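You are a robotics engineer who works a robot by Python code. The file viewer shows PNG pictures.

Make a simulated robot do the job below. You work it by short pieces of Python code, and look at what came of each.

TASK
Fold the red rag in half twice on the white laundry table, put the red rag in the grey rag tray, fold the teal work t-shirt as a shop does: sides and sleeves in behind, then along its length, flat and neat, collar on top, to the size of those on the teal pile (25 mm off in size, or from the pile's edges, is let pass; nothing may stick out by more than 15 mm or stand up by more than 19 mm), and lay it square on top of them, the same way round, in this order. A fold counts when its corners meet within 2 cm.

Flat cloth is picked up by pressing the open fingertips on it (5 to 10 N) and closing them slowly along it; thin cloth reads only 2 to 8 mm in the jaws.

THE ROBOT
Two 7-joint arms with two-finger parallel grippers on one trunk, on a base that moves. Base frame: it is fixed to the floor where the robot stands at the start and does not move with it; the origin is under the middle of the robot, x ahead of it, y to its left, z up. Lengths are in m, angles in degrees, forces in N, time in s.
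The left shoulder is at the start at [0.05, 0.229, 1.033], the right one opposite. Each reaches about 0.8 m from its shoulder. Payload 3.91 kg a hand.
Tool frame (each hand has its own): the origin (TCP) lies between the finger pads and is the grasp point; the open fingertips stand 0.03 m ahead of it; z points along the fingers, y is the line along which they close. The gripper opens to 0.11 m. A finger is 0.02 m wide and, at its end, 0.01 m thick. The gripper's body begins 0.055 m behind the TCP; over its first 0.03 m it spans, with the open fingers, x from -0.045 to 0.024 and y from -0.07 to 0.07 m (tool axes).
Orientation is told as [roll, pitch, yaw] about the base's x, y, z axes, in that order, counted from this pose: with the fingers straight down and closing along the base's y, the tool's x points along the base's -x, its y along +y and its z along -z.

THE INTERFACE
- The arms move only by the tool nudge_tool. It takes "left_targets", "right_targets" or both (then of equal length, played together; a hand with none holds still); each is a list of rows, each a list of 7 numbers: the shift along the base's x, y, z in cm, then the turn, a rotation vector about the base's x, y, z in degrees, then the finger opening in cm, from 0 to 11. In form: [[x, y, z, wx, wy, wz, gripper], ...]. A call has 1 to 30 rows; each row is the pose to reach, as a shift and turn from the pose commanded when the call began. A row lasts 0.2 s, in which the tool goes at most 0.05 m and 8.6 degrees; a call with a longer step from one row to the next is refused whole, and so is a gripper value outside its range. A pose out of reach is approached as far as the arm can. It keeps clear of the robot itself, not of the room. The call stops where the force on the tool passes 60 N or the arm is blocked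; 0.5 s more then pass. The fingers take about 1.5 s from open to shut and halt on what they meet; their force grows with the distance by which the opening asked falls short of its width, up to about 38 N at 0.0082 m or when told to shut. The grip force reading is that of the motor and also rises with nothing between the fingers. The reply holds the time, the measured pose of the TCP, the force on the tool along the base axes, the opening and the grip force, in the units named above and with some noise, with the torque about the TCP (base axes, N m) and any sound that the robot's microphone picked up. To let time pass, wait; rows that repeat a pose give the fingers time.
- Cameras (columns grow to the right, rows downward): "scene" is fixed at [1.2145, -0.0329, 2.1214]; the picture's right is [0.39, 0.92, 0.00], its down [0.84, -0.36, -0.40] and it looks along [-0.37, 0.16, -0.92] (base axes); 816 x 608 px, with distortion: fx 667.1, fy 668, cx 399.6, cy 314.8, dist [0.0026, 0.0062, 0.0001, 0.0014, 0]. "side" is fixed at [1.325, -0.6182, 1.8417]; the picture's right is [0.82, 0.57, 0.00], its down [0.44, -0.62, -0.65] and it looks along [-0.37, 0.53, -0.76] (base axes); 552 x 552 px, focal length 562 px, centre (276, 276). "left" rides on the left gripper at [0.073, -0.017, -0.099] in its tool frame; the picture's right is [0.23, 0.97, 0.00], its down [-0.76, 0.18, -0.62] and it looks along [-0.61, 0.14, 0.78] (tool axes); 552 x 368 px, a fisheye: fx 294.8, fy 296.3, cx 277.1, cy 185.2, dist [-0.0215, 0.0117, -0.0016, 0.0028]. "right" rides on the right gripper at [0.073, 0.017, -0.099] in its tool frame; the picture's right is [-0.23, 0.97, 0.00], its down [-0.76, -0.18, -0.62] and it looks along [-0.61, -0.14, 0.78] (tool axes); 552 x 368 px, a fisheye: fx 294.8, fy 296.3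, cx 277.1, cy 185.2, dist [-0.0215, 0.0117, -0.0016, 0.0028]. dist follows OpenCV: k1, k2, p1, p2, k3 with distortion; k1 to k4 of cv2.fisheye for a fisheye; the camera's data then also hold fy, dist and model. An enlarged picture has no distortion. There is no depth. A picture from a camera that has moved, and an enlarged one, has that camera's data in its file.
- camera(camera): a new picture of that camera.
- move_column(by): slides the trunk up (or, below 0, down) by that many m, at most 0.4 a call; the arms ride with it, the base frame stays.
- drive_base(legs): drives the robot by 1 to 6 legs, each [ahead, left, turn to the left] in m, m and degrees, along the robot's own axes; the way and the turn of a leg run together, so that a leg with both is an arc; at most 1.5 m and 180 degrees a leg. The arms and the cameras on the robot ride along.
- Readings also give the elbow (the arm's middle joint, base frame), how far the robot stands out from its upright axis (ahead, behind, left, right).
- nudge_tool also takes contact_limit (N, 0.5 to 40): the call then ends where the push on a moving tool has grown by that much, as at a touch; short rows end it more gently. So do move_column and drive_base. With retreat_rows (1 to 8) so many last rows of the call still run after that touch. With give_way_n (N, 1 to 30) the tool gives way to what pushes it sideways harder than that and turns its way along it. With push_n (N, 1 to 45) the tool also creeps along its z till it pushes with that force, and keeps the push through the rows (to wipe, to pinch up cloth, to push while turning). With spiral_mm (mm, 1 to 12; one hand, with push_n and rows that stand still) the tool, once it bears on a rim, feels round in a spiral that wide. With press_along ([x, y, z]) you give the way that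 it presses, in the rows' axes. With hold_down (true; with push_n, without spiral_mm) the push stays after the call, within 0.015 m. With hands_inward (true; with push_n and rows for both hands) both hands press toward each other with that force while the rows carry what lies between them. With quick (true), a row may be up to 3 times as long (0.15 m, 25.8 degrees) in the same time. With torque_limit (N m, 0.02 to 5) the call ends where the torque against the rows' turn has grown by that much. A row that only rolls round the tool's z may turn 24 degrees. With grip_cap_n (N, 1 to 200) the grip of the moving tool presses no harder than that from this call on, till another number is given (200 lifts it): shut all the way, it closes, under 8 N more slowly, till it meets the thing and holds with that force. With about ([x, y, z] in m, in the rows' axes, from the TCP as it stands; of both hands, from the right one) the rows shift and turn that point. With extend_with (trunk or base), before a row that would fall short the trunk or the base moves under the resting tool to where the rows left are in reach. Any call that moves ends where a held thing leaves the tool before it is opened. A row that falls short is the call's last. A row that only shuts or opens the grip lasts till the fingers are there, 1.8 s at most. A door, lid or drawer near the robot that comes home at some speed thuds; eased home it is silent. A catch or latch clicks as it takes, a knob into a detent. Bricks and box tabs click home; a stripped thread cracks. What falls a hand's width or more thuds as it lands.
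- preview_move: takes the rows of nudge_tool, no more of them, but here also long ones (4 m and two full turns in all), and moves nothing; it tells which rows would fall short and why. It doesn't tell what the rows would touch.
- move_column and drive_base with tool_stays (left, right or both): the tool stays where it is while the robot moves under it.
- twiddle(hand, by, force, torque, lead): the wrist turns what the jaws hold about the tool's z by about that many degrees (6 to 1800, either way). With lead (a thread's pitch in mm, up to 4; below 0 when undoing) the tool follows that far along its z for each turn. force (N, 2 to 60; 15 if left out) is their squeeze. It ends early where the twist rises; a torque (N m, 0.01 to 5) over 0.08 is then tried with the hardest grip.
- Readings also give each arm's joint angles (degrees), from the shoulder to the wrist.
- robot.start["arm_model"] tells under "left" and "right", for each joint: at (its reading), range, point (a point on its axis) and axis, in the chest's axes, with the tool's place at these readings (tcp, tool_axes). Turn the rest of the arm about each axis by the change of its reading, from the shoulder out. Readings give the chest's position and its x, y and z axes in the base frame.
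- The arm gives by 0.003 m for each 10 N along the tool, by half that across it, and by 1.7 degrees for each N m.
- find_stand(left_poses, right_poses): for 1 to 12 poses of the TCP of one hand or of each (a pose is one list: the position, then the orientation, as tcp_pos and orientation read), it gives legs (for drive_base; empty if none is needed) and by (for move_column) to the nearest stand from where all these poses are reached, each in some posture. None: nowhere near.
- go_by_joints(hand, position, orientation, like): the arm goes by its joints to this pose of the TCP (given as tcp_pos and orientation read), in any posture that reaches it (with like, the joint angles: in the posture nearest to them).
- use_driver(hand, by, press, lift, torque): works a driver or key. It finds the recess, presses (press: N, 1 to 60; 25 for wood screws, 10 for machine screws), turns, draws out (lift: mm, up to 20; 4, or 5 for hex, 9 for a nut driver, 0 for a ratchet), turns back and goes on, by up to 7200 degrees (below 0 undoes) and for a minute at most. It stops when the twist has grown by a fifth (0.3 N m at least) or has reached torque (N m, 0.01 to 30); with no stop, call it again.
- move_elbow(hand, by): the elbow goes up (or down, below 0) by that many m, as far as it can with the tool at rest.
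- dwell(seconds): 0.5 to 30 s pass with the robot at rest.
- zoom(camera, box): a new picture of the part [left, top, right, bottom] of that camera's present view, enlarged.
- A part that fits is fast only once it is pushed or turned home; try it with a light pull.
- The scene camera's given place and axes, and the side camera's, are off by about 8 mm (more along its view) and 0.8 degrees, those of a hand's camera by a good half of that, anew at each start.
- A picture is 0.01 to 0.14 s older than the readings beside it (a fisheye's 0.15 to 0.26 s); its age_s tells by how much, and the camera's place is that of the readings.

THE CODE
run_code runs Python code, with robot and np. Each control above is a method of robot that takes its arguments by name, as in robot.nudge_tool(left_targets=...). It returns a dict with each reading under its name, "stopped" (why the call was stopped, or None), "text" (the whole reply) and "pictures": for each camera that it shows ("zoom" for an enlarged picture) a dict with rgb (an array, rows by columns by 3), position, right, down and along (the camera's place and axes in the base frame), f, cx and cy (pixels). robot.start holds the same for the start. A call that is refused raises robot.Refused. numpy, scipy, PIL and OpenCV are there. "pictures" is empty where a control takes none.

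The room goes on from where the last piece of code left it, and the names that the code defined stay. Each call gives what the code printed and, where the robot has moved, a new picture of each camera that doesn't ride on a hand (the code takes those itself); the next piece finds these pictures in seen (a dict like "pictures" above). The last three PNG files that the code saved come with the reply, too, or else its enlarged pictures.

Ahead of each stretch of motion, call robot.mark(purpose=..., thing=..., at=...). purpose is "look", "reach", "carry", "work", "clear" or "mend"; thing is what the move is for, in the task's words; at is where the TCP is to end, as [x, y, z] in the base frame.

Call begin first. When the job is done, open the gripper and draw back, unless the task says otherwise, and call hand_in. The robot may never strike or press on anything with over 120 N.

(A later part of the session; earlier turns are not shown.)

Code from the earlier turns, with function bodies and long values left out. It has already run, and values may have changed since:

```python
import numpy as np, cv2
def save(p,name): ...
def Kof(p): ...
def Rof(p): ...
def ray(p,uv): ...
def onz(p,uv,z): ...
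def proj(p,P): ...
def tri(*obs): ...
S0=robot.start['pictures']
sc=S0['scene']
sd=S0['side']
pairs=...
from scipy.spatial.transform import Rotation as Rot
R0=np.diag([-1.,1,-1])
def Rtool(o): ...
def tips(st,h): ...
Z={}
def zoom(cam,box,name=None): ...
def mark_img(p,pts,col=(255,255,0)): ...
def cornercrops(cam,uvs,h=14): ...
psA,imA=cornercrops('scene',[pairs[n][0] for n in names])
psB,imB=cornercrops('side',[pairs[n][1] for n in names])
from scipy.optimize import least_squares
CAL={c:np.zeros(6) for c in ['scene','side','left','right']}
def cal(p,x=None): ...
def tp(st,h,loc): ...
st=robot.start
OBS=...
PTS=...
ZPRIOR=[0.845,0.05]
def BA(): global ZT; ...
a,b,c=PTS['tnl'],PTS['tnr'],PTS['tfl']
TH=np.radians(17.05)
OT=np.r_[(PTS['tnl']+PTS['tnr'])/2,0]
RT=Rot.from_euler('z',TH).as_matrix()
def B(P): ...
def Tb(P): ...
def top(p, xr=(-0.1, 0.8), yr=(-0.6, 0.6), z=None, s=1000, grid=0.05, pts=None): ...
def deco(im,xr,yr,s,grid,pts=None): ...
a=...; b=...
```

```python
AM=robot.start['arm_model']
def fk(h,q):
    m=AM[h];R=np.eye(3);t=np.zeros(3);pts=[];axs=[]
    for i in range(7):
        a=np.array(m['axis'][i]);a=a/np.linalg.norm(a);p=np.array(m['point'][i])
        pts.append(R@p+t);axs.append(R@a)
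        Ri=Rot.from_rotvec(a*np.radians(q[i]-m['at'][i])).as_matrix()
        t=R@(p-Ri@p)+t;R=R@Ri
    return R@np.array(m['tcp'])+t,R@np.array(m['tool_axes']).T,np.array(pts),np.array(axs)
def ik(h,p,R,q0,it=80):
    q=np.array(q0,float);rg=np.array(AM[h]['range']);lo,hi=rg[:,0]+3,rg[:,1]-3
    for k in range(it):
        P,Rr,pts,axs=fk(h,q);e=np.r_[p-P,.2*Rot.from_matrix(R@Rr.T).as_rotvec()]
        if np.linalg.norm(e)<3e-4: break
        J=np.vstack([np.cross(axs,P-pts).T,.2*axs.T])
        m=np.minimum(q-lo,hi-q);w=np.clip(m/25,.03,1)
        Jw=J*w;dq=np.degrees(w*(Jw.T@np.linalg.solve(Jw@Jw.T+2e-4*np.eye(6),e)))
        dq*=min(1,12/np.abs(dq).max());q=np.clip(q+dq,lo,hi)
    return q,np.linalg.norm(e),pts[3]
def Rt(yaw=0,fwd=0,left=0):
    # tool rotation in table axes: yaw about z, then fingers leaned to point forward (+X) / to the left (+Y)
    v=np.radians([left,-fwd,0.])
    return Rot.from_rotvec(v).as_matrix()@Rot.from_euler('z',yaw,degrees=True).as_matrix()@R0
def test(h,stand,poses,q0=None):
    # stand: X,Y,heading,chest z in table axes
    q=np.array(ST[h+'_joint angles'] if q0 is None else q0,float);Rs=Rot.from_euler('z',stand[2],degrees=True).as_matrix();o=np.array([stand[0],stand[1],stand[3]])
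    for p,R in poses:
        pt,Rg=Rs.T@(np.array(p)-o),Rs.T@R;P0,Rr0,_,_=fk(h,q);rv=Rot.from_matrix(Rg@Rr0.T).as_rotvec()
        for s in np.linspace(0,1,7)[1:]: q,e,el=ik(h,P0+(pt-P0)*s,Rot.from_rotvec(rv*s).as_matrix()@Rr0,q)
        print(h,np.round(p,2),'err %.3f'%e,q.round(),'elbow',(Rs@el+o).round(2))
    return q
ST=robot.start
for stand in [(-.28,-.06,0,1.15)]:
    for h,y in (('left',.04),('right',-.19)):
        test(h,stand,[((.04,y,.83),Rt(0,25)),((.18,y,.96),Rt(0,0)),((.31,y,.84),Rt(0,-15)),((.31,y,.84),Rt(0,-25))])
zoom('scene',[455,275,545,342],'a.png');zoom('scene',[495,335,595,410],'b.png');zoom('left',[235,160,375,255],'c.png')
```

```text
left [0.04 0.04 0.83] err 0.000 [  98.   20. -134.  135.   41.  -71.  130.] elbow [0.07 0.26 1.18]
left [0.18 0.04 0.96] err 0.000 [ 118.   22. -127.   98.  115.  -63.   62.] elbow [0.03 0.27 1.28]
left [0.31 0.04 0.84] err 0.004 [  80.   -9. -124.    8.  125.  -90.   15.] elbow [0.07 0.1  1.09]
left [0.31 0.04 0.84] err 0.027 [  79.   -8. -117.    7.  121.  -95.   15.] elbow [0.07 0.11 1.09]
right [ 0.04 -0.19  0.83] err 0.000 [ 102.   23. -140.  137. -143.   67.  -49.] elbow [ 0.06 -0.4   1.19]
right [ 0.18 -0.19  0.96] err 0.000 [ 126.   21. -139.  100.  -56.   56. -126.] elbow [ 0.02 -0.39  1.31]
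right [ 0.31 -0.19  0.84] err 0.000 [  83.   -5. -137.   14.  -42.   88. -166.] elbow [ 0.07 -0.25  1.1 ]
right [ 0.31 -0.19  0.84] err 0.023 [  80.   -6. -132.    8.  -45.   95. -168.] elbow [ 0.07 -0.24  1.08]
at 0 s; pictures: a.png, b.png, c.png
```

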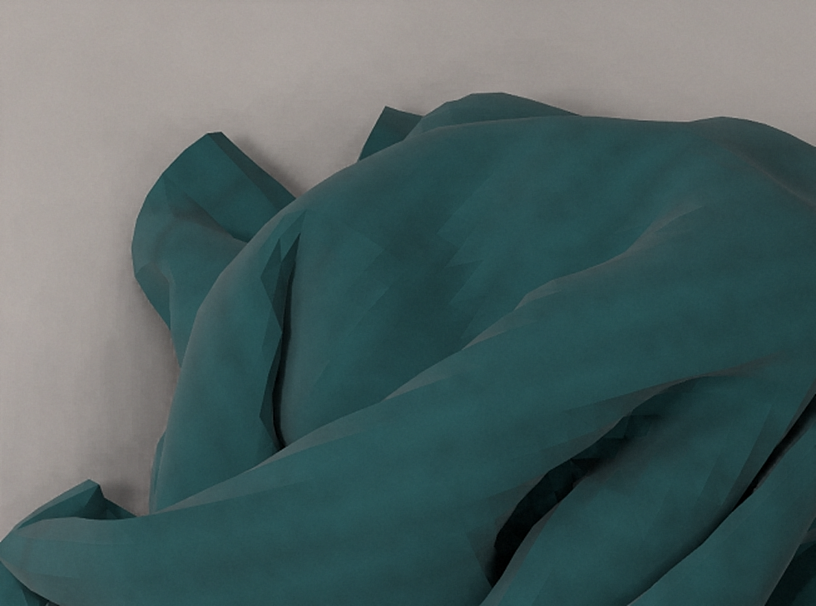

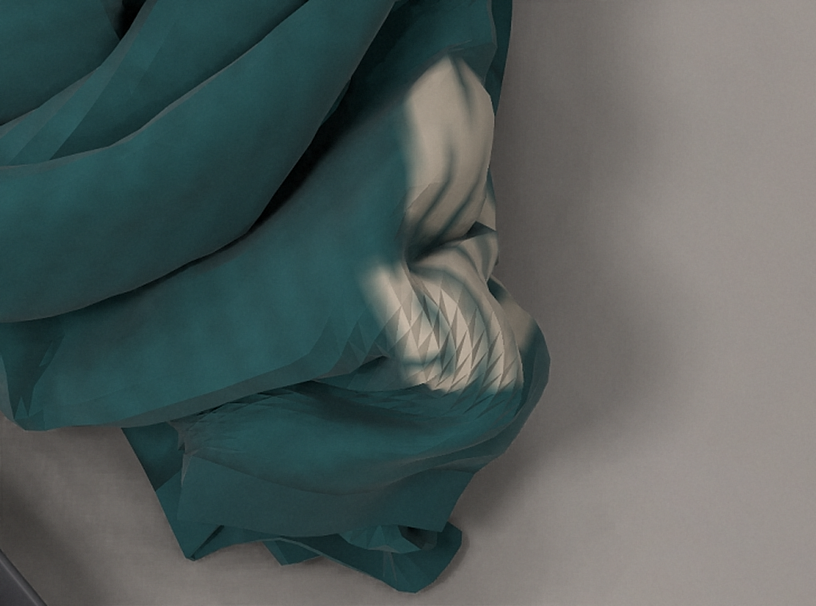

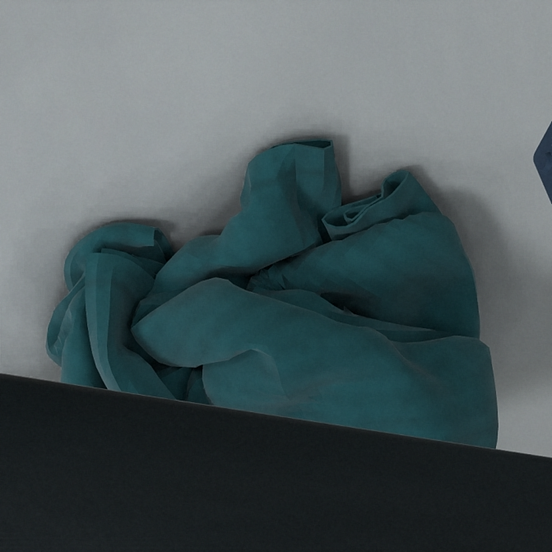

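```python
# chest front: points on the mid plane y=0
def ony(p,uv,y=0):
    q=cal(p);d=ray(q,uv);o=q['position'];return o+d*((y-o[1])/d[:,1:2])
print(ony(sc,[(190,48),(203,80),(214,115)]))
print('waist ring',ony(sd,[(38,168)]),'knee',ony(sc,[(306,226)],.12),ony(sd,[(125,262)],.12))
for stand in [(-.30,-.07,0,1.033),(-.30,-.07,0,1.12)]:
    print(stand)
    for h,y in (('left',.03),('right',-.18)):
        test(h,stand,[((.305,y,.83),Rt(0,0)),((.18,y,.95),Rt(0,15)),((.04,y,.835),Rt(0,35))])
```

```text
[[0.1547 0.     1.1266]
 [0.2634 0.     1.15  ]
 [0.1917 0.     0.9759]]
waist ring [[0.1052 0.     0.8611]] knee [[0.3315 0.12   0.6643]] [[0.1886 0.12   0.4187]]
(-0.3, -0.07, 0, 1.033)
left [0.3  0.03 0.83] err 0.000 [ 102.    7. -124.   50.  121.  -75.   35.] elbow [0.05 0.18 1.09]
left [0.18 0.03 0.95] err 0.000 [ 133.   24. -125.  102.  112.  -64.   65.] elbow [-0.03  0.27  1.22]
left [0.04 0.03 0.84] err 0.013 [ 129.   14. -133.  141.   59.  -62.  134.] elbow [-0.    0.22  1.21]
right [ 0.3  -0.18  0.83] err 0.000 [ 105.    7. -131.   51.  -52.   72. -148.] elbow [ 0.05 -0.32  1.1 ]
right [ 0.18 -0.18  0.95] err 0.000 [ 138.   22. -132.  103.  -63.   59. -118.] elbow [-0.04 -0.4   1.24]
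right [ 0.04 -0.18  0.84] err 0.017 [ 133.   12. -137.  141. -121.   57.  -44.] elbow [-0.01 -0.35  1.23]
(-0.3, -0.07, 0, 1.12)
left [0.3  0.03 0.83] err 0.000 [  93.    5. -125.   45.  118.  -68.   34.] elbow [0.06 0.17 1.12]
left [0.18 0.03 0.95] err 0.000 [ 124.   22. -129.  105.  101.  -55.   73.] elbow [0.   0.26 1.27]
left [0.04 0.03 0.84] err 0.000 [ 105.   16. -136.  138.   37.  -75.  138.] elbow [0.05 0.23 1.18]
right [ 0.3  -0.18  0.83] err 0.000 [  95.    5. -132.   46.  -55.   65. -148.] elbow [ 0.06 -0.31  1.13]
right [ 0.18 -0.18  0.95] err 0.000 [ 128.   21. -135.  106.  -75.   51. -109.] elbow [-0.01 -0.4   1.29]
right [ 0.04 -0.18  0.84] err 0.000 [ 106.   17. -139.  139. -145.   74.  -41.] elbow [ 0.04 -0.38  1.19]
at 0 s; pictures: none, as the robot has not moved
```

```python
from scipy.interpolate import PchipInterpolator
import time
def upd(r):
    global ST
    ST=r;return r
def pose(h,st=None):
    st=ST if st is None else st
    return Tb(st[h+'_tcp_pos']),RT.T@Rtool(st[h+'_orientation'])
def rob():
    x,y,hd=ST['robot x, y, heading'];return np.r_[Tb([x,y,0])[:2],hd-np.degrees(TH),ST['chest position'][2]]
def show():
    print('t',ST['time'],'stopped',ST['stopped'],'robot',rob().round(3))
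    for h in ('left','right'):
        p,R=pose(h);print(' ',h,p.round(4),'z',R[:,2].round(2),'y',R[:,1].round(2),'w',ST[h+'_width'],'F',(np.array(ST[h+'_ft_force'])@RT).round(1),'gf',ST[h+'_gripper_force'],'elb',Tb(ST[h+'_elbow']).round(2),np.round(ST[h+'_joint angles']).astype(int))
def leg_to(X,Y,hd):
    r=rob();d=Rot.from_euler('z',-r[2],degrees=True).apply([X-r[0],Y-r[1],0])[:2];a=np.radians(hd-r[2])
    V=np.eye(2) if abs(a)<1e-4 else np.array([[np.sin(a),-(1-np.cos(a))],[1-np.cos(a),np.sin(a)]])/a
    return [float(v) for v in np.r_[np.linalg.solve(V,d),hd-r[2]]]
def mk(purpose,thing,at): robot.mark(purpose=purpose,thing=thing,at=[float(v) for v in B(at)])
GR={'left':.11,'right':.11}
def plan(L=None,R=None,v=.035,w=6.5,n=None,ease=True,start=None):
    # L,R: equal-length lists of (pos,rot or None,opening or None) in table axes -> per-row poses
    H={h:x for h,x in (('left',L),('right',R)) if x is not None};K={}
    for h,ws in H.items():
        p0,r0=pose(h) if start is None else start[h];ks=[np.r_[p0,0,0,0,GR[h]]];rp=r0;acc=np.zeros(3)
        for p,r,g in ws:
            r=rp if r is None else r;rp=r
            ks.append(np.r_[ks[-1][:3] if p is None else p,Rot.from_matrix(r@r0.T).as_rotvec(),ks[-1][6] if g is None else g])
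        K[h]=np.array(ks)
    seg=np.max([np.maximum.reduce([np.linalg.norm(np.diff(k[:,:3],axis=0),axis=1)/v,np.degrees(np.linalg.norm(np.diff(k[:,3:6],axis=0),axis=1))/w,np.abs(np.diff(k[:,6]))/.014,np.full(len(k)-1,.2)]) for k in K.values()],axis=0)
    t=np.r_[0,np.cumsum(seg)];N=n or max(1,int(np.ceil(t[-1]*(1.2 if ease else 1))))
    while True:
        u=np.linspace(0,1,N+1)
        if ease and N>3:
            g=np.linspace(0,1,400);e=min(.4,2.5/N);sp=np.clip(np.minimum(g,1-g)/e,0,1)*.8+.2;c=np.cumsum(sp);c=(c-c[0])/(c[-1]-c[0]);u=np.interp(u,g,c)
        out={h:(PchipInterpolator(t,k)(u*t[-1])) for h,k in K.items()}
        lim=max(v*1.25,.048) if v>.048 else .048;wl=max(w*1.25,8.3) if w>8.3 else 8.3
        if all(np.linalg.norm(np.diff(o[:,:3],axis=0),axis=1).max()<lim and np.degrees(np.linalg.norm(np.diff(o[:,3:6],axis=0),axis=1)).max()<wl for o in out.values()): break
        N+=1
    return out
def rows(o,i0=0,i1=None):
    i1=len(o)-1 if i1 is None else i1;r0=Rot.from_rotvec(o[i0,3:6])
    return [[float(x) for x in np.r_[RT@(k[:3]-o[i0,:3])*100,RT@np.degrees((Rot.from_rotvec(k[3:6])*r0.inv()).as_rotvec()),np.clip(k[6]*100,0,11)]] for k in o[i0+1:i1+1]]
def prev(L=None,R=None,**kw):
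    o=plan(L,R,**kw);N=len(next(iter(o.values())))-1
    idx=np.unique(np.r_[0,np.linspace(0,N,min(N,30)+1).round().astype(int)])
    r=robot.preview_move(**{h+'_targets':rows(x[idx]) for h,x in o.items()});print(N,'rows;',r['text']);return r
def go(L=None,R=None,v=.035,w=6.5,n=None,ease=True,quiet=False,start=None,**kw):
    o=plan(L,R,v,w,n,ease,start);N=len(next(iter(o.values())))-1
    cuts=np.linspace(0,N,int(np.ceil(N/30))+1).round().astype(int)
    for a,b in zip(cuts[:-1],cuts[1:]):
        r=upd(robot.nudge_tool(**{h+'_targets':rows(x,a,b) for h,x in o.items()},**kw))
        for h,x in o.items(): GR[h]=float(x[b,6])
        if r['stopped']: break
    if not quiet: show()
    return r
def cam(c):
    p=robot.camera(camera=c)['pictures'][c];p['cam']=c;return p
lg=leg_to(-.30,-.07,0);print(lg)
mk('reach','red rag',[.2,-.07,1.2])
t0=time.time()
r=upd(robot.drive_base(legs=[lg]));print(r['text']);show()
r=upd(robot.move_column(by=0.1));show();print(time.time()-t0)
```

```text
[0.2999075880972742, -0.21191248960054207, 17.05]
time: 2.7
left_tcp_pos: [0.7333, 0.2461, 1.1122]
left_orientation: [0.3, 0.2, 17.2]
left_ft_force: [0.1, -0.2, -0.1]
left_wrist_torque: [0.02, 0.01, 0.0]
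left_width: 0.1099
left_gripper_force: 0.1
left_joint angles: [139.1, 31.5, -127.1, 65.5, 128.9, -101.6, 24.3]
left_elbow: [0.443, 0.267, 1.231]
right_tcp_pos: [0.74, -0.1237, 1.1601]
right_orientation: [-0.5, -0.2, 17.0]
right_ft_force: [0.0, 0.2, -0.1]
right_wrist_torque: [-0.03, 0.0, 0.0]
right_width: 0.1099
right_gripper_force: 0.0
right_joint angles: [151.2, 15.6, -121.2, 77.7, -33.1, 97.9, -131.1]
right_elbow: [0.608, -0.3868, 1.2938]
trunk travel left (down, up): [-0.253, 0.25]
robot x, y, heading: [0.3267, -0.1619, 17.1]
stands out: [0.55, 0.3, 0.45, 0.37]
chest position: [0.3262, -0.164, 1.033]
chest axes: [[0.9564, 0.2922, -0.0001], [-0.2922, 0.9564, 0.0002], [0.0002, -0.0002, 1.0]]
t 2.7 stopped None robot [-0.301 -0.069  0.05   1.033]
  left [0.2076 0.202  1.1122] z [-0.    0.01 -1.  ] y [-0.    1.    0.01] w 0.1099 F [ 0.  -0.2 -0.1] gf 0.1 elb [-0.06  0.31  1.23] [ 139   32 -127   66  129 -102   24]
  right [ 0.1055 -0.1535  1.1601] z [ 0.   -0.01 -1.  ] y [ 0.    1.   -0.01] w 0.1099 F [ 0.1  0.2 -0.1] gf 0.0 elb [-0.1  -0.37  1.29] [ 151   16 -121   78  -33   98 -131]
t 4.5 stopped None robot [-0.3   -0.069  0.05   1.133]
  left [0.2078 0.2023 1.2113] z [-0.    0.01 -1.  ] y [-0.    1.    0.01] w 0.1099 F [ 0.2 -0.3 -0.2] gf 0.0 elb [-0.06  0.31  1.33] [ 139   32 -127   66  129 -102   24]
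  right [ 0.1063 -0.1536  1.2595] z [ 0.   -0.01 -1.  ] y [ 0.    1.   -0.01] w 0.1099 F [ 0.1 -0.   0.1] gf 0.1 elb [-0.1  -0.37  1.39] [ 151   16 -121   78  -33   98 -131]
1.596796989440918
at 4 s; pictures: scene, side
```

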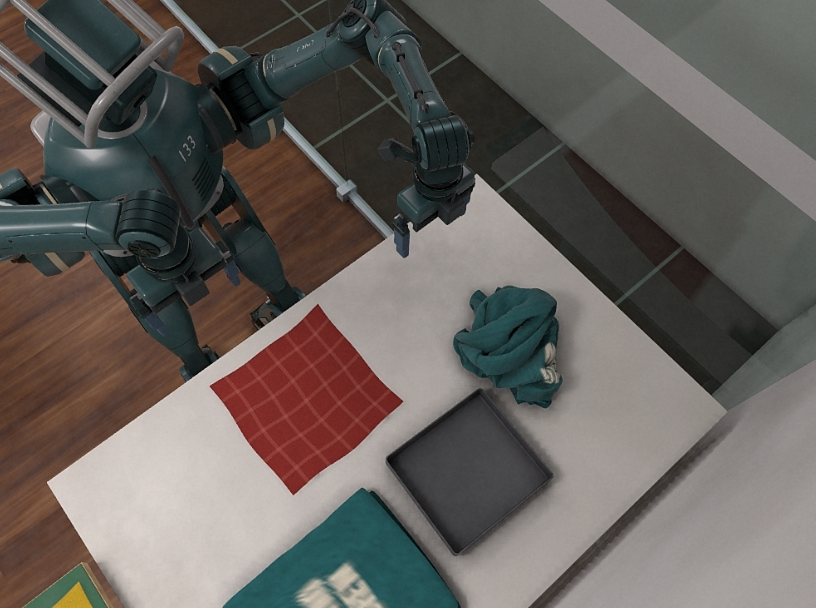

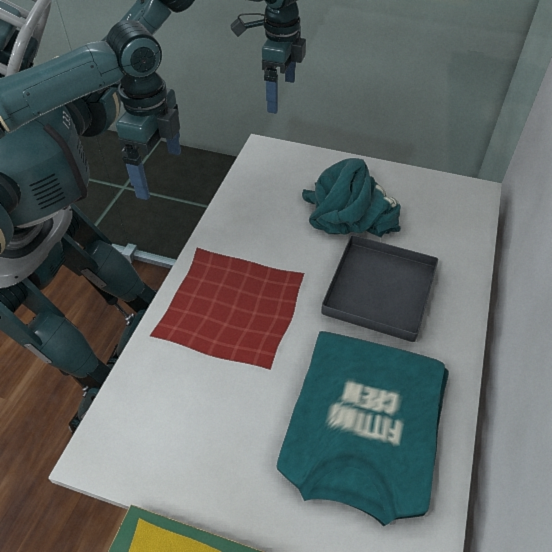

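```python
mk('reach','red rag',[.305,-.07,.83])
L=[([.29,.06,.98],Rt(),.05),([.302,.04,.875],Rt(),.032)];R=[([.28,-.183,.99],Rt(),.05),([.308,-.186,.875],Rt(),.032)]
prev(L,R);go(L,R)
pl,pr=cam('left'),cam('right');ST1=ST
save(np.vstack([cv2.resize(mark_img(cal(p),[np.r_[PTS[n],ZT] for n in ['rnl','rnr','rfl','rfr']]),None,fx=2,fy=2,interpolation=cv2.INTER_CUBIC)[:560] for p in (pl,pr)]),'a.png')
Z['s1']=zoom('scene',[250,340,430,500]);Z['d1']=zoom('side',[200,200,370,370])
T=tips(ST,'left')+tips(ST,'right')
save(mark_img(cal(Z['s1']),T),'b.png');save(mark_img(cal(Z['d1']),T),'c.png')
```

```text
16 rows; every row is in reach
t 8.1 stopped None robot [-0.3   -0.069  0.05   1.133]
  left [0.3018 0.0399 0.8756] z [ 0. -0. -1.] y [ 0.  1. -0.] w 0.0337 F [-0.   0.2  0. ] gf 0.1 elb [0.06 0.19 1.16] [  96    9 -123   50  116  -70   35]
  right [ 0.3076 -0.185   0.8759] z [-0. -0. -1.] y [-0.  1.  0.] w 0.0337 F [-0.2 -0.  -0.2] gf 0.1 elb [ 0.06 -0.33  1.15] [  96    8 -123   47  -63   72 -147]
at 8 s; pictures: scene, side, a.png, b.png, c.png
```

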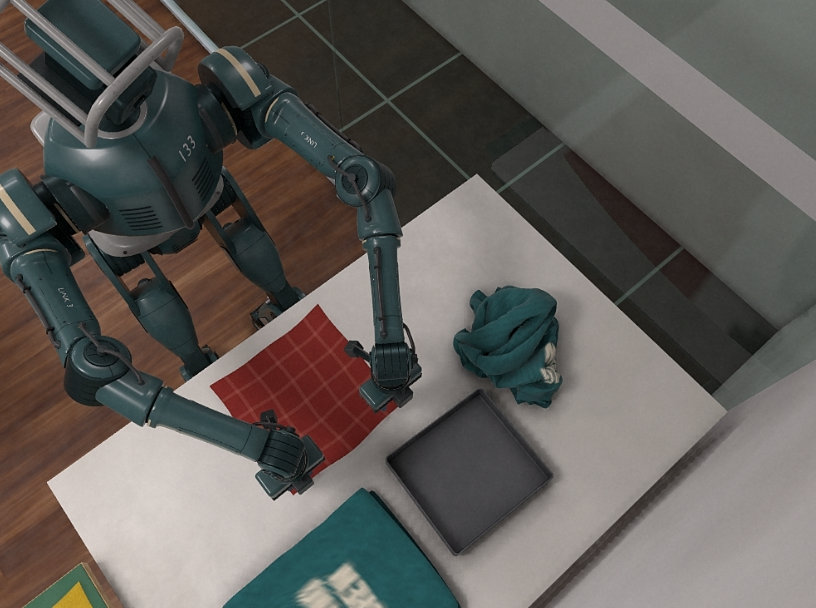

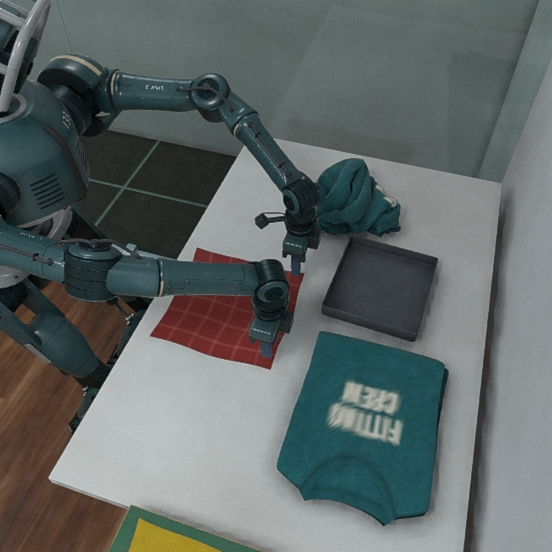

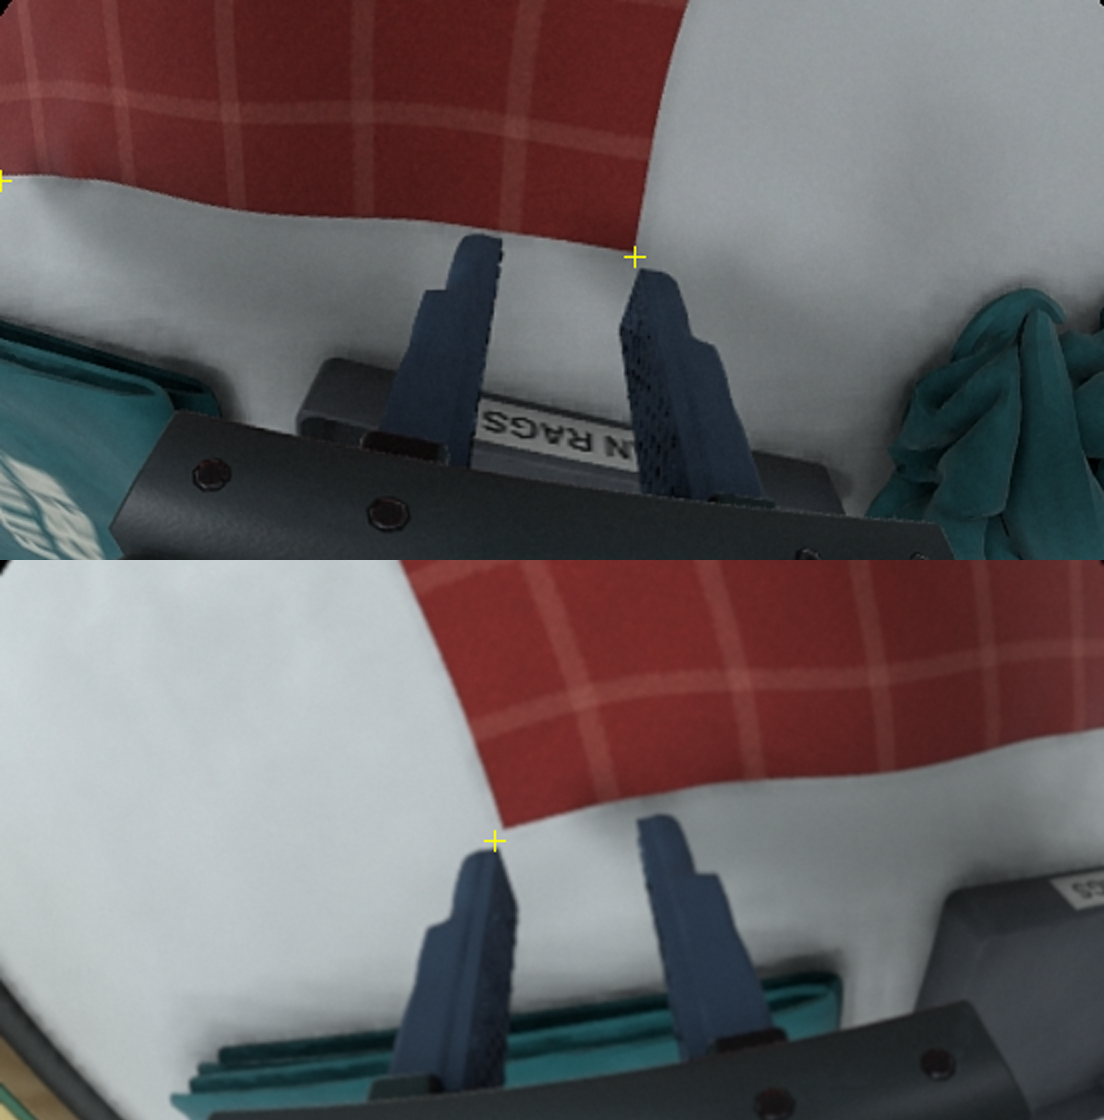

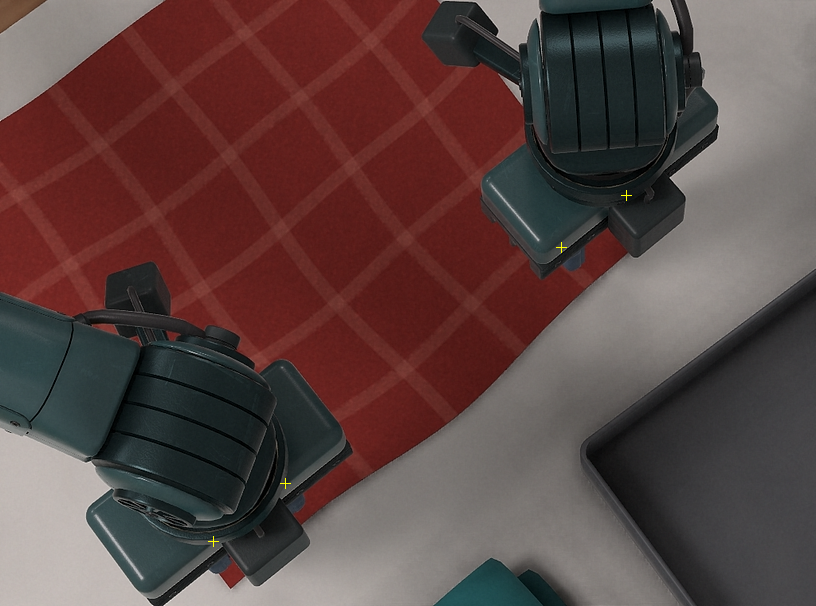

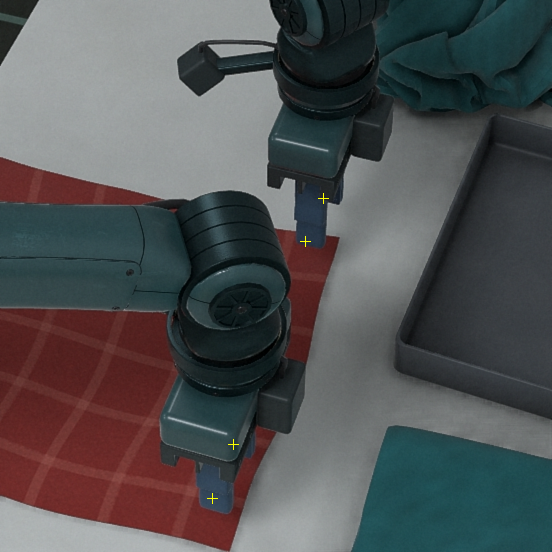

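```python
OBS+=[(pl,np.array([635,251])/2-.25,'rfl',.002),(pr,np.array([504,268])/2-.25,'rfr',.002)]
w=.0337/2
for pic,h,loc,uv in [('s1','left',(-.009,-w-.005,.03),(575,269)),('s1','right',(-.009,-w-.005,.03),(219,572)),('s1','right',(-.009,w+.005,.03),(296,511)),('d1','left',(0,-w-.009,.03),(311,248)),('d1','right',(0,-w-.009,.03),(215,511))]:
    OBS.append((Z[pic],uv,tp(ST1,h,loc),.003))
BA()
for n in PTS: print(n,Tb(np.r_[PTS[n],ZT]))
print(Tb(onz(cal(pl),np.array([635,251])/2-.25,ZT+.002)),Tb(onz(cal(pr),np.array([504,268])/2-.25,ZT+.002)))
```

```text
scene [-0.1664 -0.9215  0.6009] [0.001  0.0007 0.0218]
side [0.2113 0.0037 0.0233] [ 0.     -0.0027  0.0079]
left [-0.0002  0.5479  0.0368] [-0.0014  0.0011 -0.005 ]
right [-0.6287  0.0088  0.1742] [-0.0034 -0.0032 -0.0056]
zt 0.7980097838946587 {'rnl': array([0.6021, 0.0648]), 'rnr': array([ 0.6907, -0.2011]), 'rfr': array([ 0.9595, -0.1163]), 'rfl': array([0.8711, 0.149 ]), 'tnl': array([0.4284, 0.5271]), 'tnr': array([ 0.754, -0.54 ]), 'tfl': array([1.1415, 0.7463])}
[0.5 0.3 0.3 0.4 0.3 0.2 0.4 0.7 0.3 0.4 0.7 0.6 0.3 0.5 0.2 0.4 0.6 0.4 0.3 0.4 0.3 0.3 0.  0.5 0.4 0.5 0.6 1.  0.7 0.9 1.  0.2 1.2 0.5 0.7 0.4]
rnl [0.029  0.0672 0.798 ]
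rnr [ 0.0358 -0.213   0.798 ]
rfr [ 0.3176 -0.2107  0.798 ]
rfl [0.3109 0.0688 0.798 ]
tnl [-0.0015  0.5601  0.798 ]
tnr [-0.0031 -0.5556  0.798 ]
tfl [0.7445 0.5606 0.798 ]
[0.3098 0.067  0.8   ] [ 0.3163 -0.2089  0.8   ]
at 8 s; pictures: none, as the robot has not moved
```

```python
go([([.297,.039,.842],Rt(),None)],[([.304,-.181,.842],Rt(),None)])
z=[[0,0,0,0,0,0,3.2]]*6
r=upd(robot.nudge_tool(left_targets=z,right_targets=z,push_n=7));print(r['text']);show()
```

```text
t 9.3 stopped None robot [-0.3   -0.069  0.05   1.133]
  left [0.2971 0.0384 0.8426] z [-0.  0. -1.] y [0. 1. 0.] w 0.0337 F [-0.2 -0.3  0. ] gf 0.1 elb [0.06 0.19 1.14] [  93    8 -123   49  114  -68   35]
  right [ 0.3039 -0.182   0.842 ] z [-0. -0. -1.] y [-0.  1.  0.] w 0.0337 F [-0.1  0.   0. ] gf 0.0 elb [ 0.06 -0.32  1.13] [  92    7 -123   46  -64   69 -147]
time: 10.9
left_tcp_pos: [0.8667, 0.1166, 0.8287]
left_orientation: [0.1, -0.1, 17.1]
left_ft_force: [-0.3, -0.3, 6.5]
left_mean force: [0.03, -0.05, 1.51]
left_wrist_torque: [0.05, 0.07, 0.0]
left_width: 0.0307
left_gripper_force: 0.6
left_joint angles: [90.8, 7.8, -122.6, 47.8, 113.7, -67.2, 34.9]
left_elbow: [0.5957, 0.1839, 1.1269]
right_tcp_pos: [0.9379, -0.0922, 0.8301]
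right_orientation: [0.1, -0.1, 17.1]
right_ft_force: [-0.8, 0.0, 6.9]
right_mean force: [-0.23, 0.01, 2.14]
right_wrist_torque: [-0.04, 0.03, 0.0]
right_width: 0.0317
right_gripper_force: 0.1
right_joint angles: [90.4, 6.3, -123.4, 44.1, -64.3, 67.8, -147.6]
right_elbow: [0.743, -0.2949, 1.124]
left joints allow a turn about the tool's z of: [210.0, -140.0]
right joints allow a turn about the tool's z of: [320.0, -20.0]
trunk travel left (down, up): [-0.353, 0.15]
robot x, y, heading: [0.3272, -0.1621, 17.1]
stands out: [0.65, 0.3, 0.33, 0.32]
chest position: [0.325, -0.1644, 1.1332]
chest axes: [[0.9563, 0.2923, 0.0015], [-0.2923, 0.9563, 0.0], [-0.0014, -0.0004, 1.0]]
t 10.9 stopped None robot [-0.3   -0.069  0.05   1.133]
  left [0.2971 0.0391 0.8287] z [ 0.  0. -1.] y [-0.  1.  0.] w 0.0307 F [-0.4 -0.2  6.5] gf 0.6 elb [0.06 0.18 1.13] [  91    8 -123   48  114  -67   35]
  right [ 0.304  -0.1814  0.8301] z [ 0.  0. -1.] y [-0.  1.  0.] w 0.0317 F [-0.8  0.2  6.9] gf 0.1 elb [ 0.06 -0.32  1.12] [  90    6 -123   44  -64   68 -148]
at 11 s; pictures: scene, side
```

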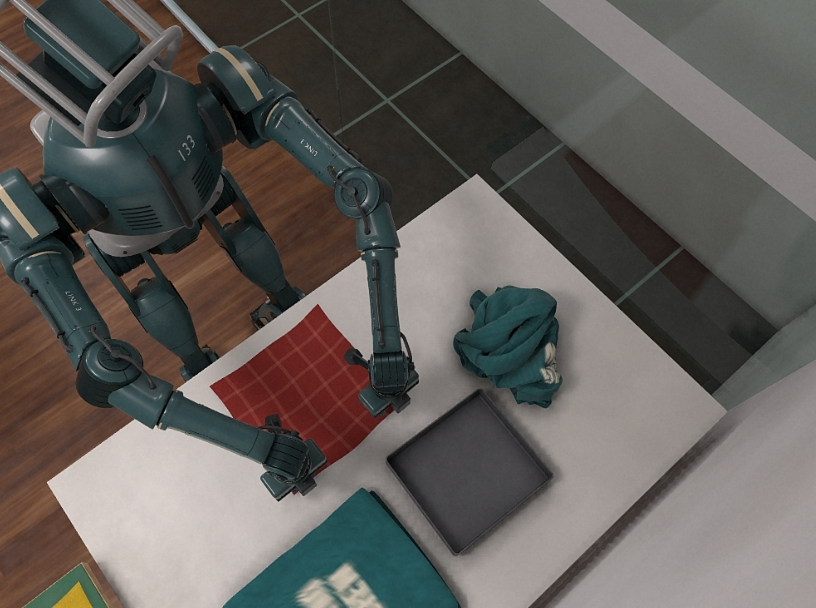

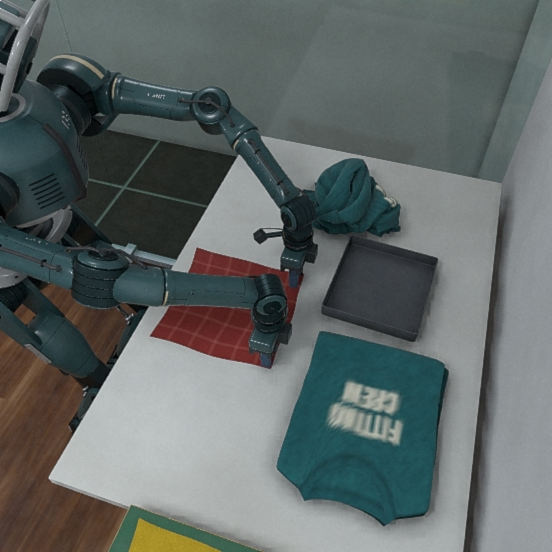

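```python
def handpics(name,hs=('left','right'),box=None):
    ps=[cam(h) if box is None else zoom(h,box) for h in hs]
    save(np.hstack([p['rgb'] for p in ps]),name);return ps
handpics('a.png',box=[150,20,410,240])
def pinch(sh,push=7,n=6,extra=2,**kw):
    a={}
    for h,d in sh.items():
        g0=GR[h]*100;a[h+'_targets']=[[*map(float,RT@np.array(d,float)*100*s),0,0,0,float(g0*(1-s))] for s in list(np.linspace(0,1,n+1)[1:])+[1]*extra];GR[h]=0
    r=upd(robot.nudge_tool(**a,push_n=push,**kw));show();return r
mk('work','red rag',[.3,-.07,.83])
pinch({'left':[0,-.011,0],'right':[0,.011,0]})
handpics('b.png',box=[150,20,410,240])
zoom('side',[200,240,340,380],'c.png')
```

```text
t 12.7 stopped None robot [-0.3   -0.069  0.05   1.133]
  left [0.2975 0.0275 0.829 ] z [ 0.    0.01 -1.  ] y [0.   1.   0.01] w 0.002 F [-0.1 -0.5  5.9] gf 38.1 elb [0.06 0.17 1.12] [  90    6 -122   46  113  -68   35]
  right [ 0.3042 -0.1704  0.8302] z [ 0.01  0.   -1.  ] y [-0.  1.  0.] w 0.0023 F [-0.5  0.7  7.2] gf 38.0 elb [ 0.06 -0.31  1.12] [  90    5 -123   43  -64   68 -147]
at 13 s; pictures: scene, side, a.png, b.png, c.png
```

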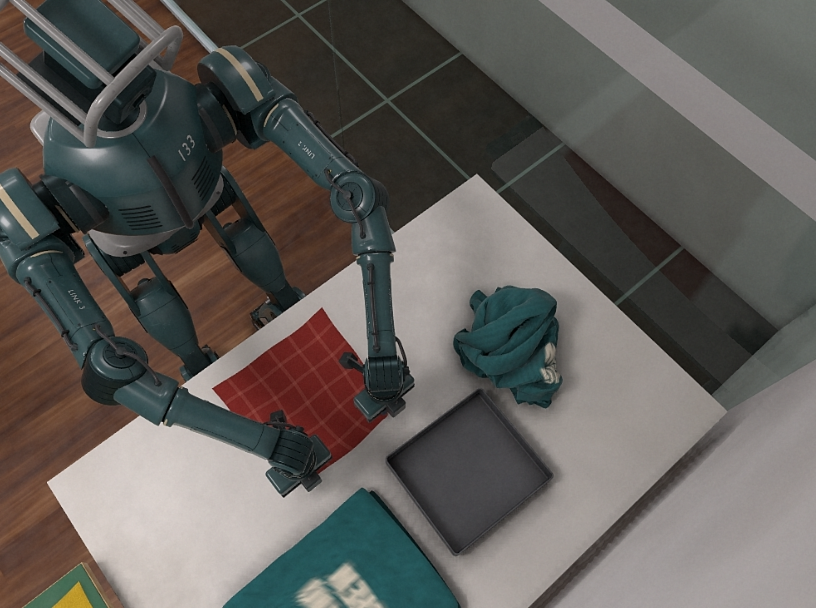

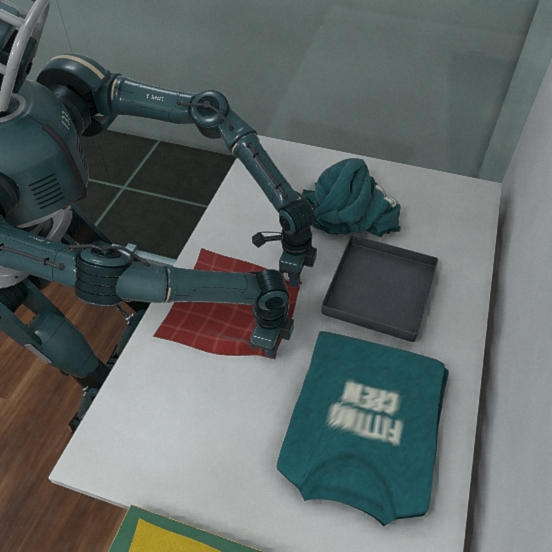

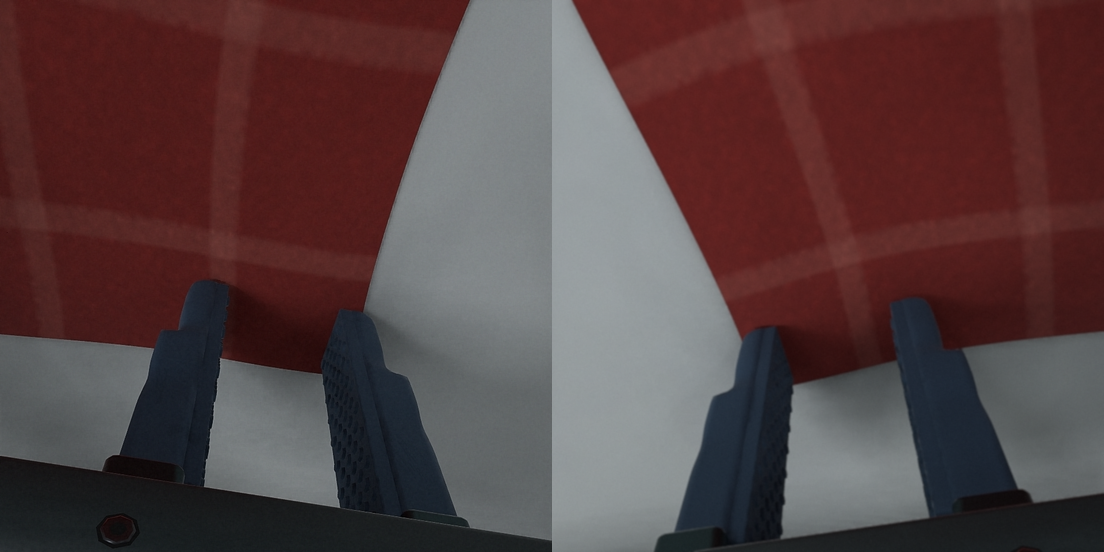

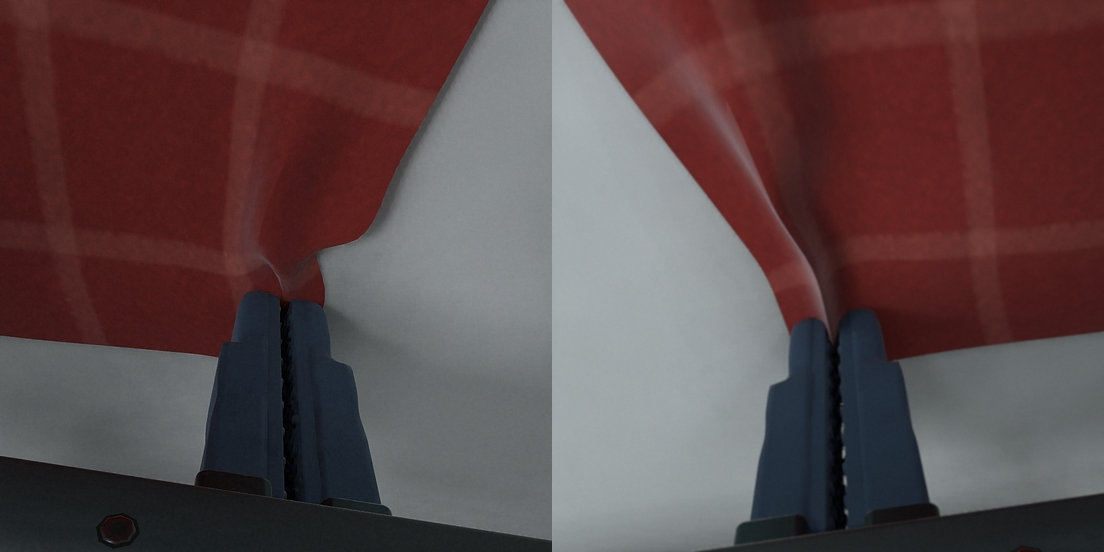

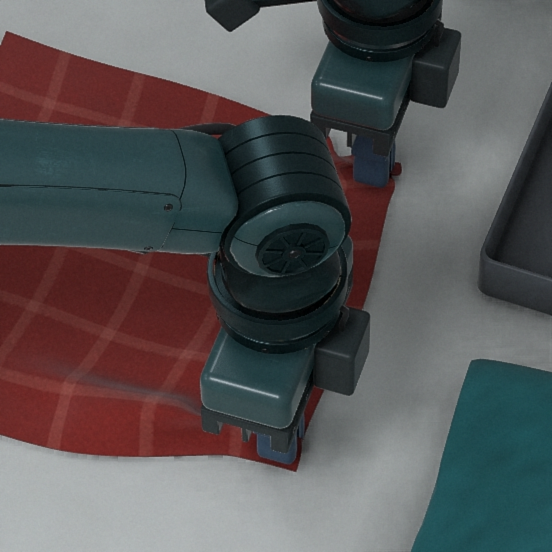

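```python
def tipw(p,R,g=None): return (np.array(p,float)-R[:,2]*.03,R,g)
def tip(h): p,R=pose(h);return p+R[:,2]*.03
s=cam('scene')
print(Tb(onz(cal(s),[(322,307),(214,389)],ZT+.002)))
mk('work','red rag',[.05,-.07,.845])
path=[(.275,.845,0),(.235,.89,6),(.18,.912,15),(.125,.885,26),(.085,.845,33)]
L=[tipw([x,.0275,z],Rt(0,a)) for x,z,a in path];R=[tipw([x+.006,-.1704,z],Rt(0,a)) for x,z,a in path]
prev(L,R,v=.025);go(L,R,v=.025)
handpics('a.png')
zoom('side',[120,210,300,390],'b.png');zoom('scene',[190,280,400,480],'c.png')
```

```text
[[ 0.041   0.0693  0.8   ]
 [ 0.0465 -0.209   0.8   ]]
15 rows; every row is in reach
t 16.2 stopped None robot [-0.3   -0.069  0.05   1.133]
  left [0.068  0.0272 0.8658] z [ 0.54 -0.01 -0.84] y [ 0.    1.   -0.01] w 0.0017 F [-0.1 -2.1  0. ] gf 37.7 elb [0.03 0.27 1.19] [ 104   24 -129  134   42  -73  124]
  right [ 0.0739 -0.1702  0.8658] z [ 0.54 -0.   -0.84] y [ 0.  1. -0.] w 0.0023 F [ 0.   2.5 -0.3] gf 37.9 elb [ 0.03 -0.41  1.2 ] [ 106   23 -131  133 -136   70  -55]
at 16 s; pictures: scene, side, a.png, b.png, c.png
```

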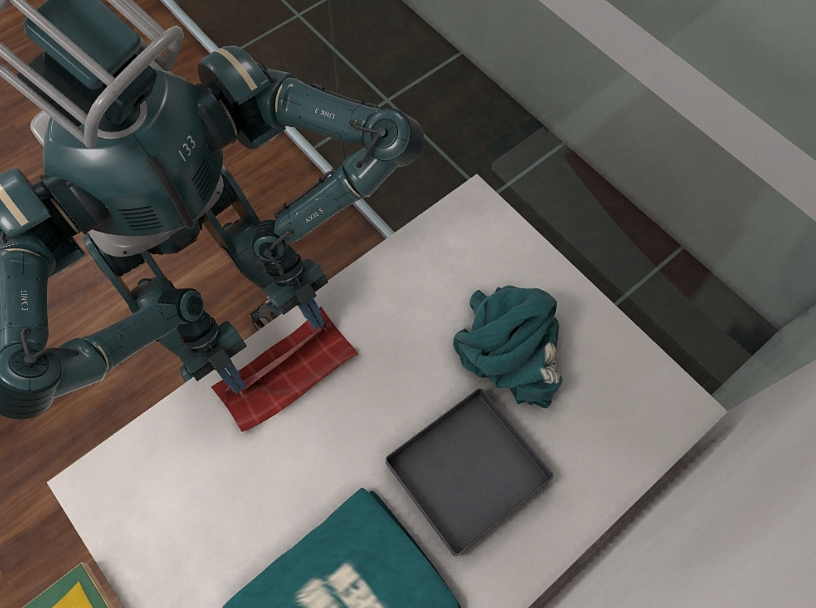

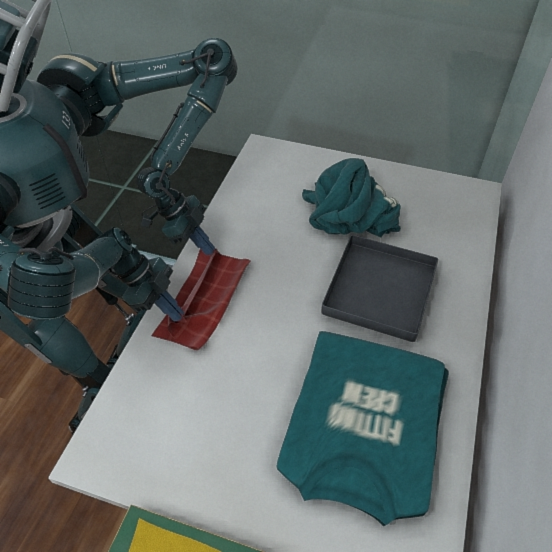

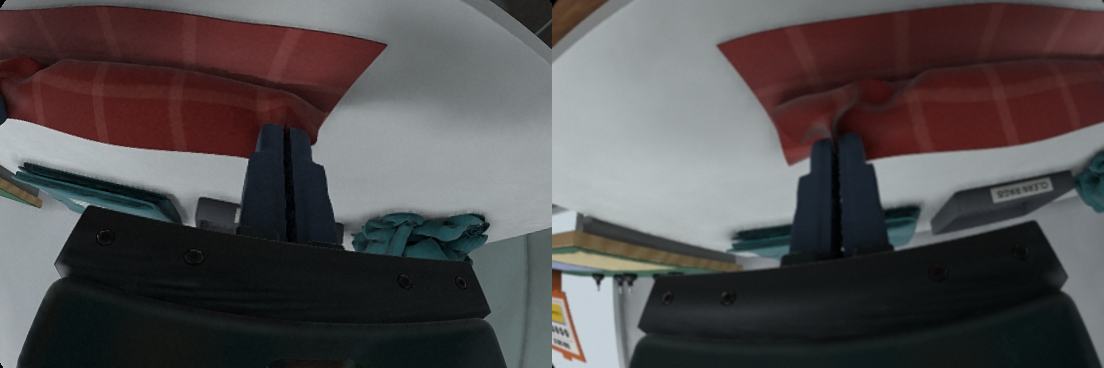

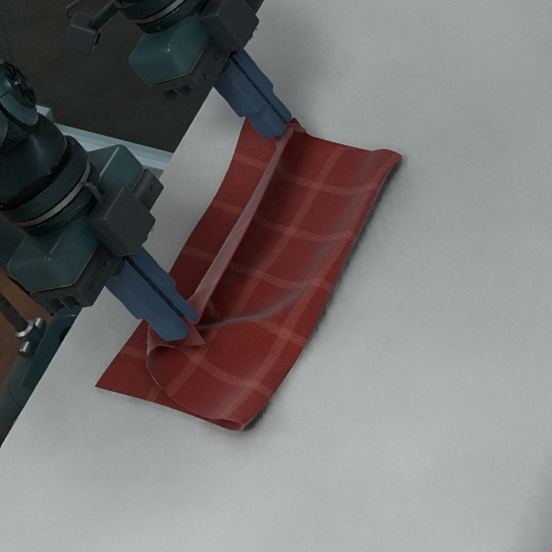

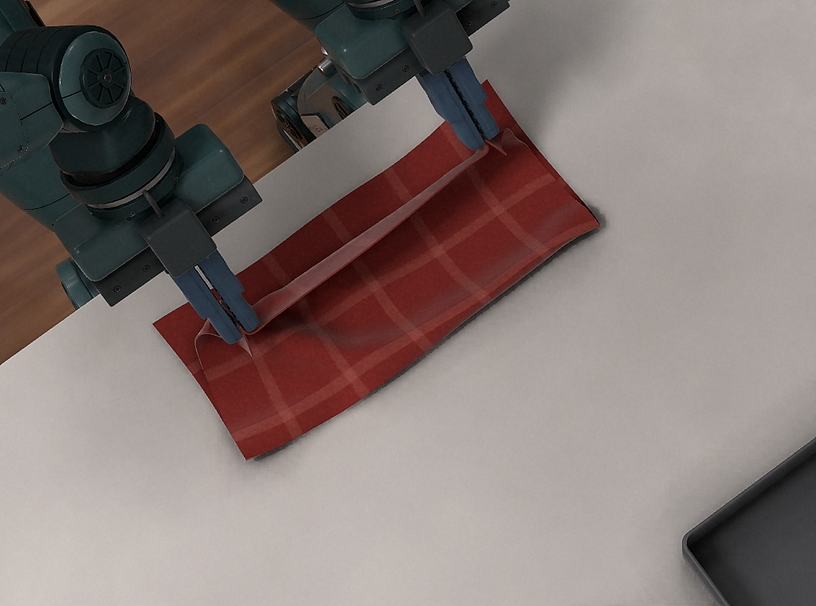

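```python
def zoomT(c,xr,yr,z=None):
    z=ZT if z is None else z;base=cal(S0[c])
    uv=proj(base,B([[x,y,zz] for x in xr for y in yr for zz in (z,)]));H,W=S0[c]['rgb'].shape[:2]
    lo=np.maximum(uv.min(0)-3,0);hi=np.minimum(uv.max(0)+3,[W,H]);return zoom(c,[*lo,*hi])
def tops(xr,yr,z=None,s=2000,grid=.02,names=('a.png','b.png'),pts=None):
    ps=[]
    for c,n in zip(('scene','side'),names):
        if n is None: continue
        p=zoomT(c,xr,yr,z);ps.append(p);save(top(p,xr,yr,z,s,grid,pts),n)
    return ps
ps=tops((0,.24),(-.26,.12),ZT+.005,2500)
```

```text
at 16 s; pictures: a.png, b.png
```

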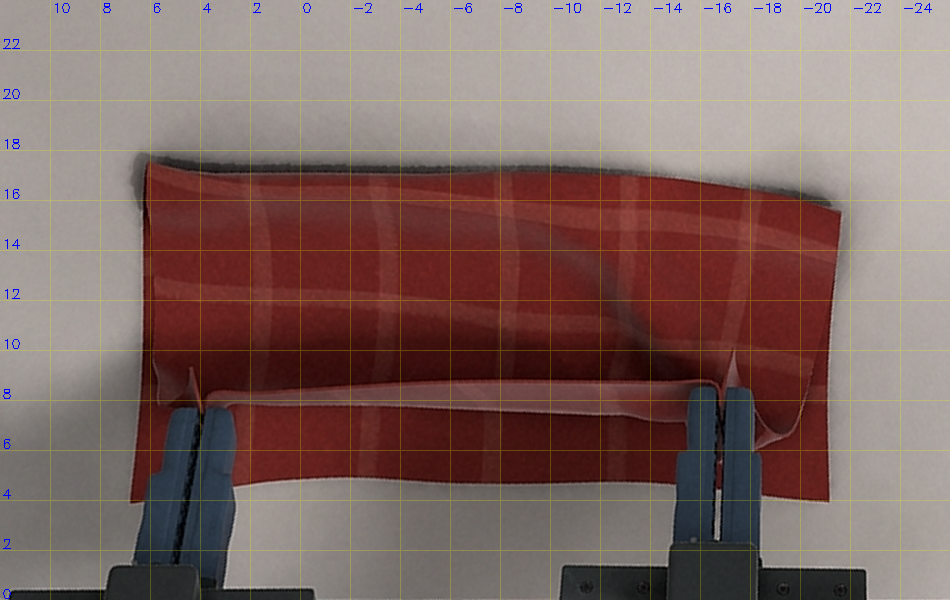

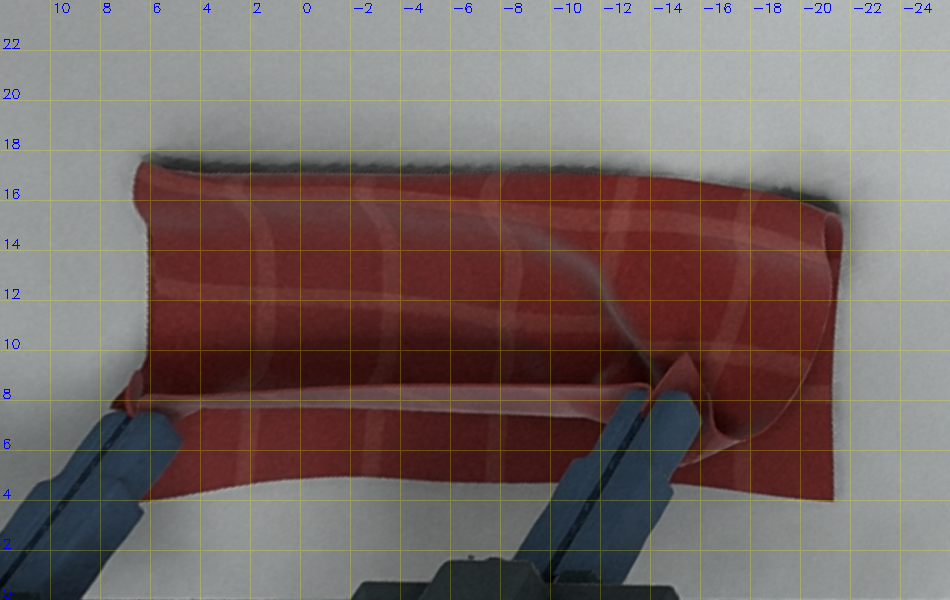

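```python
mk('work','red rag',[.085,-.167,.865])
L=[tipw([.088,.026,.85],Rt(0,38)),tipw([.082,.026,.84],Rt(0,42))];R=[tipw([.112,-.167,.868],Rt(0,38)),tipw([.108,-.167,.843],Rt(0,42))]
prev(L,R,v=.015);go(L,R,v=.015)
ps=tops((0,.24),(-.26,.12),ZT+.005,2500);zoom('side',[120,210,300,390],'c.png')
```

```text
5 rows; every row is in reach
t 17.7 stopped None robot [-0.3   -0.069  0.05   1.133]
  left [0.0623 0.0263 0.8629] z [ 0.67  0.   -0.75] y [0. 1. 0.] w 0.0017 F [ 0.2 -1.4 -0.2] gf 37.9 elb [0.04 0.26 1.17] [  99   21 -131  137   31  -84  131]
  right [ 0.0881 -0.1678  0.8652] z [ 0.67  0.   -0.74] y [0. 1. 0.] w 0.0023 F [-0.2  1.6 -0.1] gf 38.0 elb [ 0.04 -0.4   1.19] [ 103   21 -133  133 -147   77  -50]
at 18 s; pictures: scene, side, a.png, b.png, c.png
```

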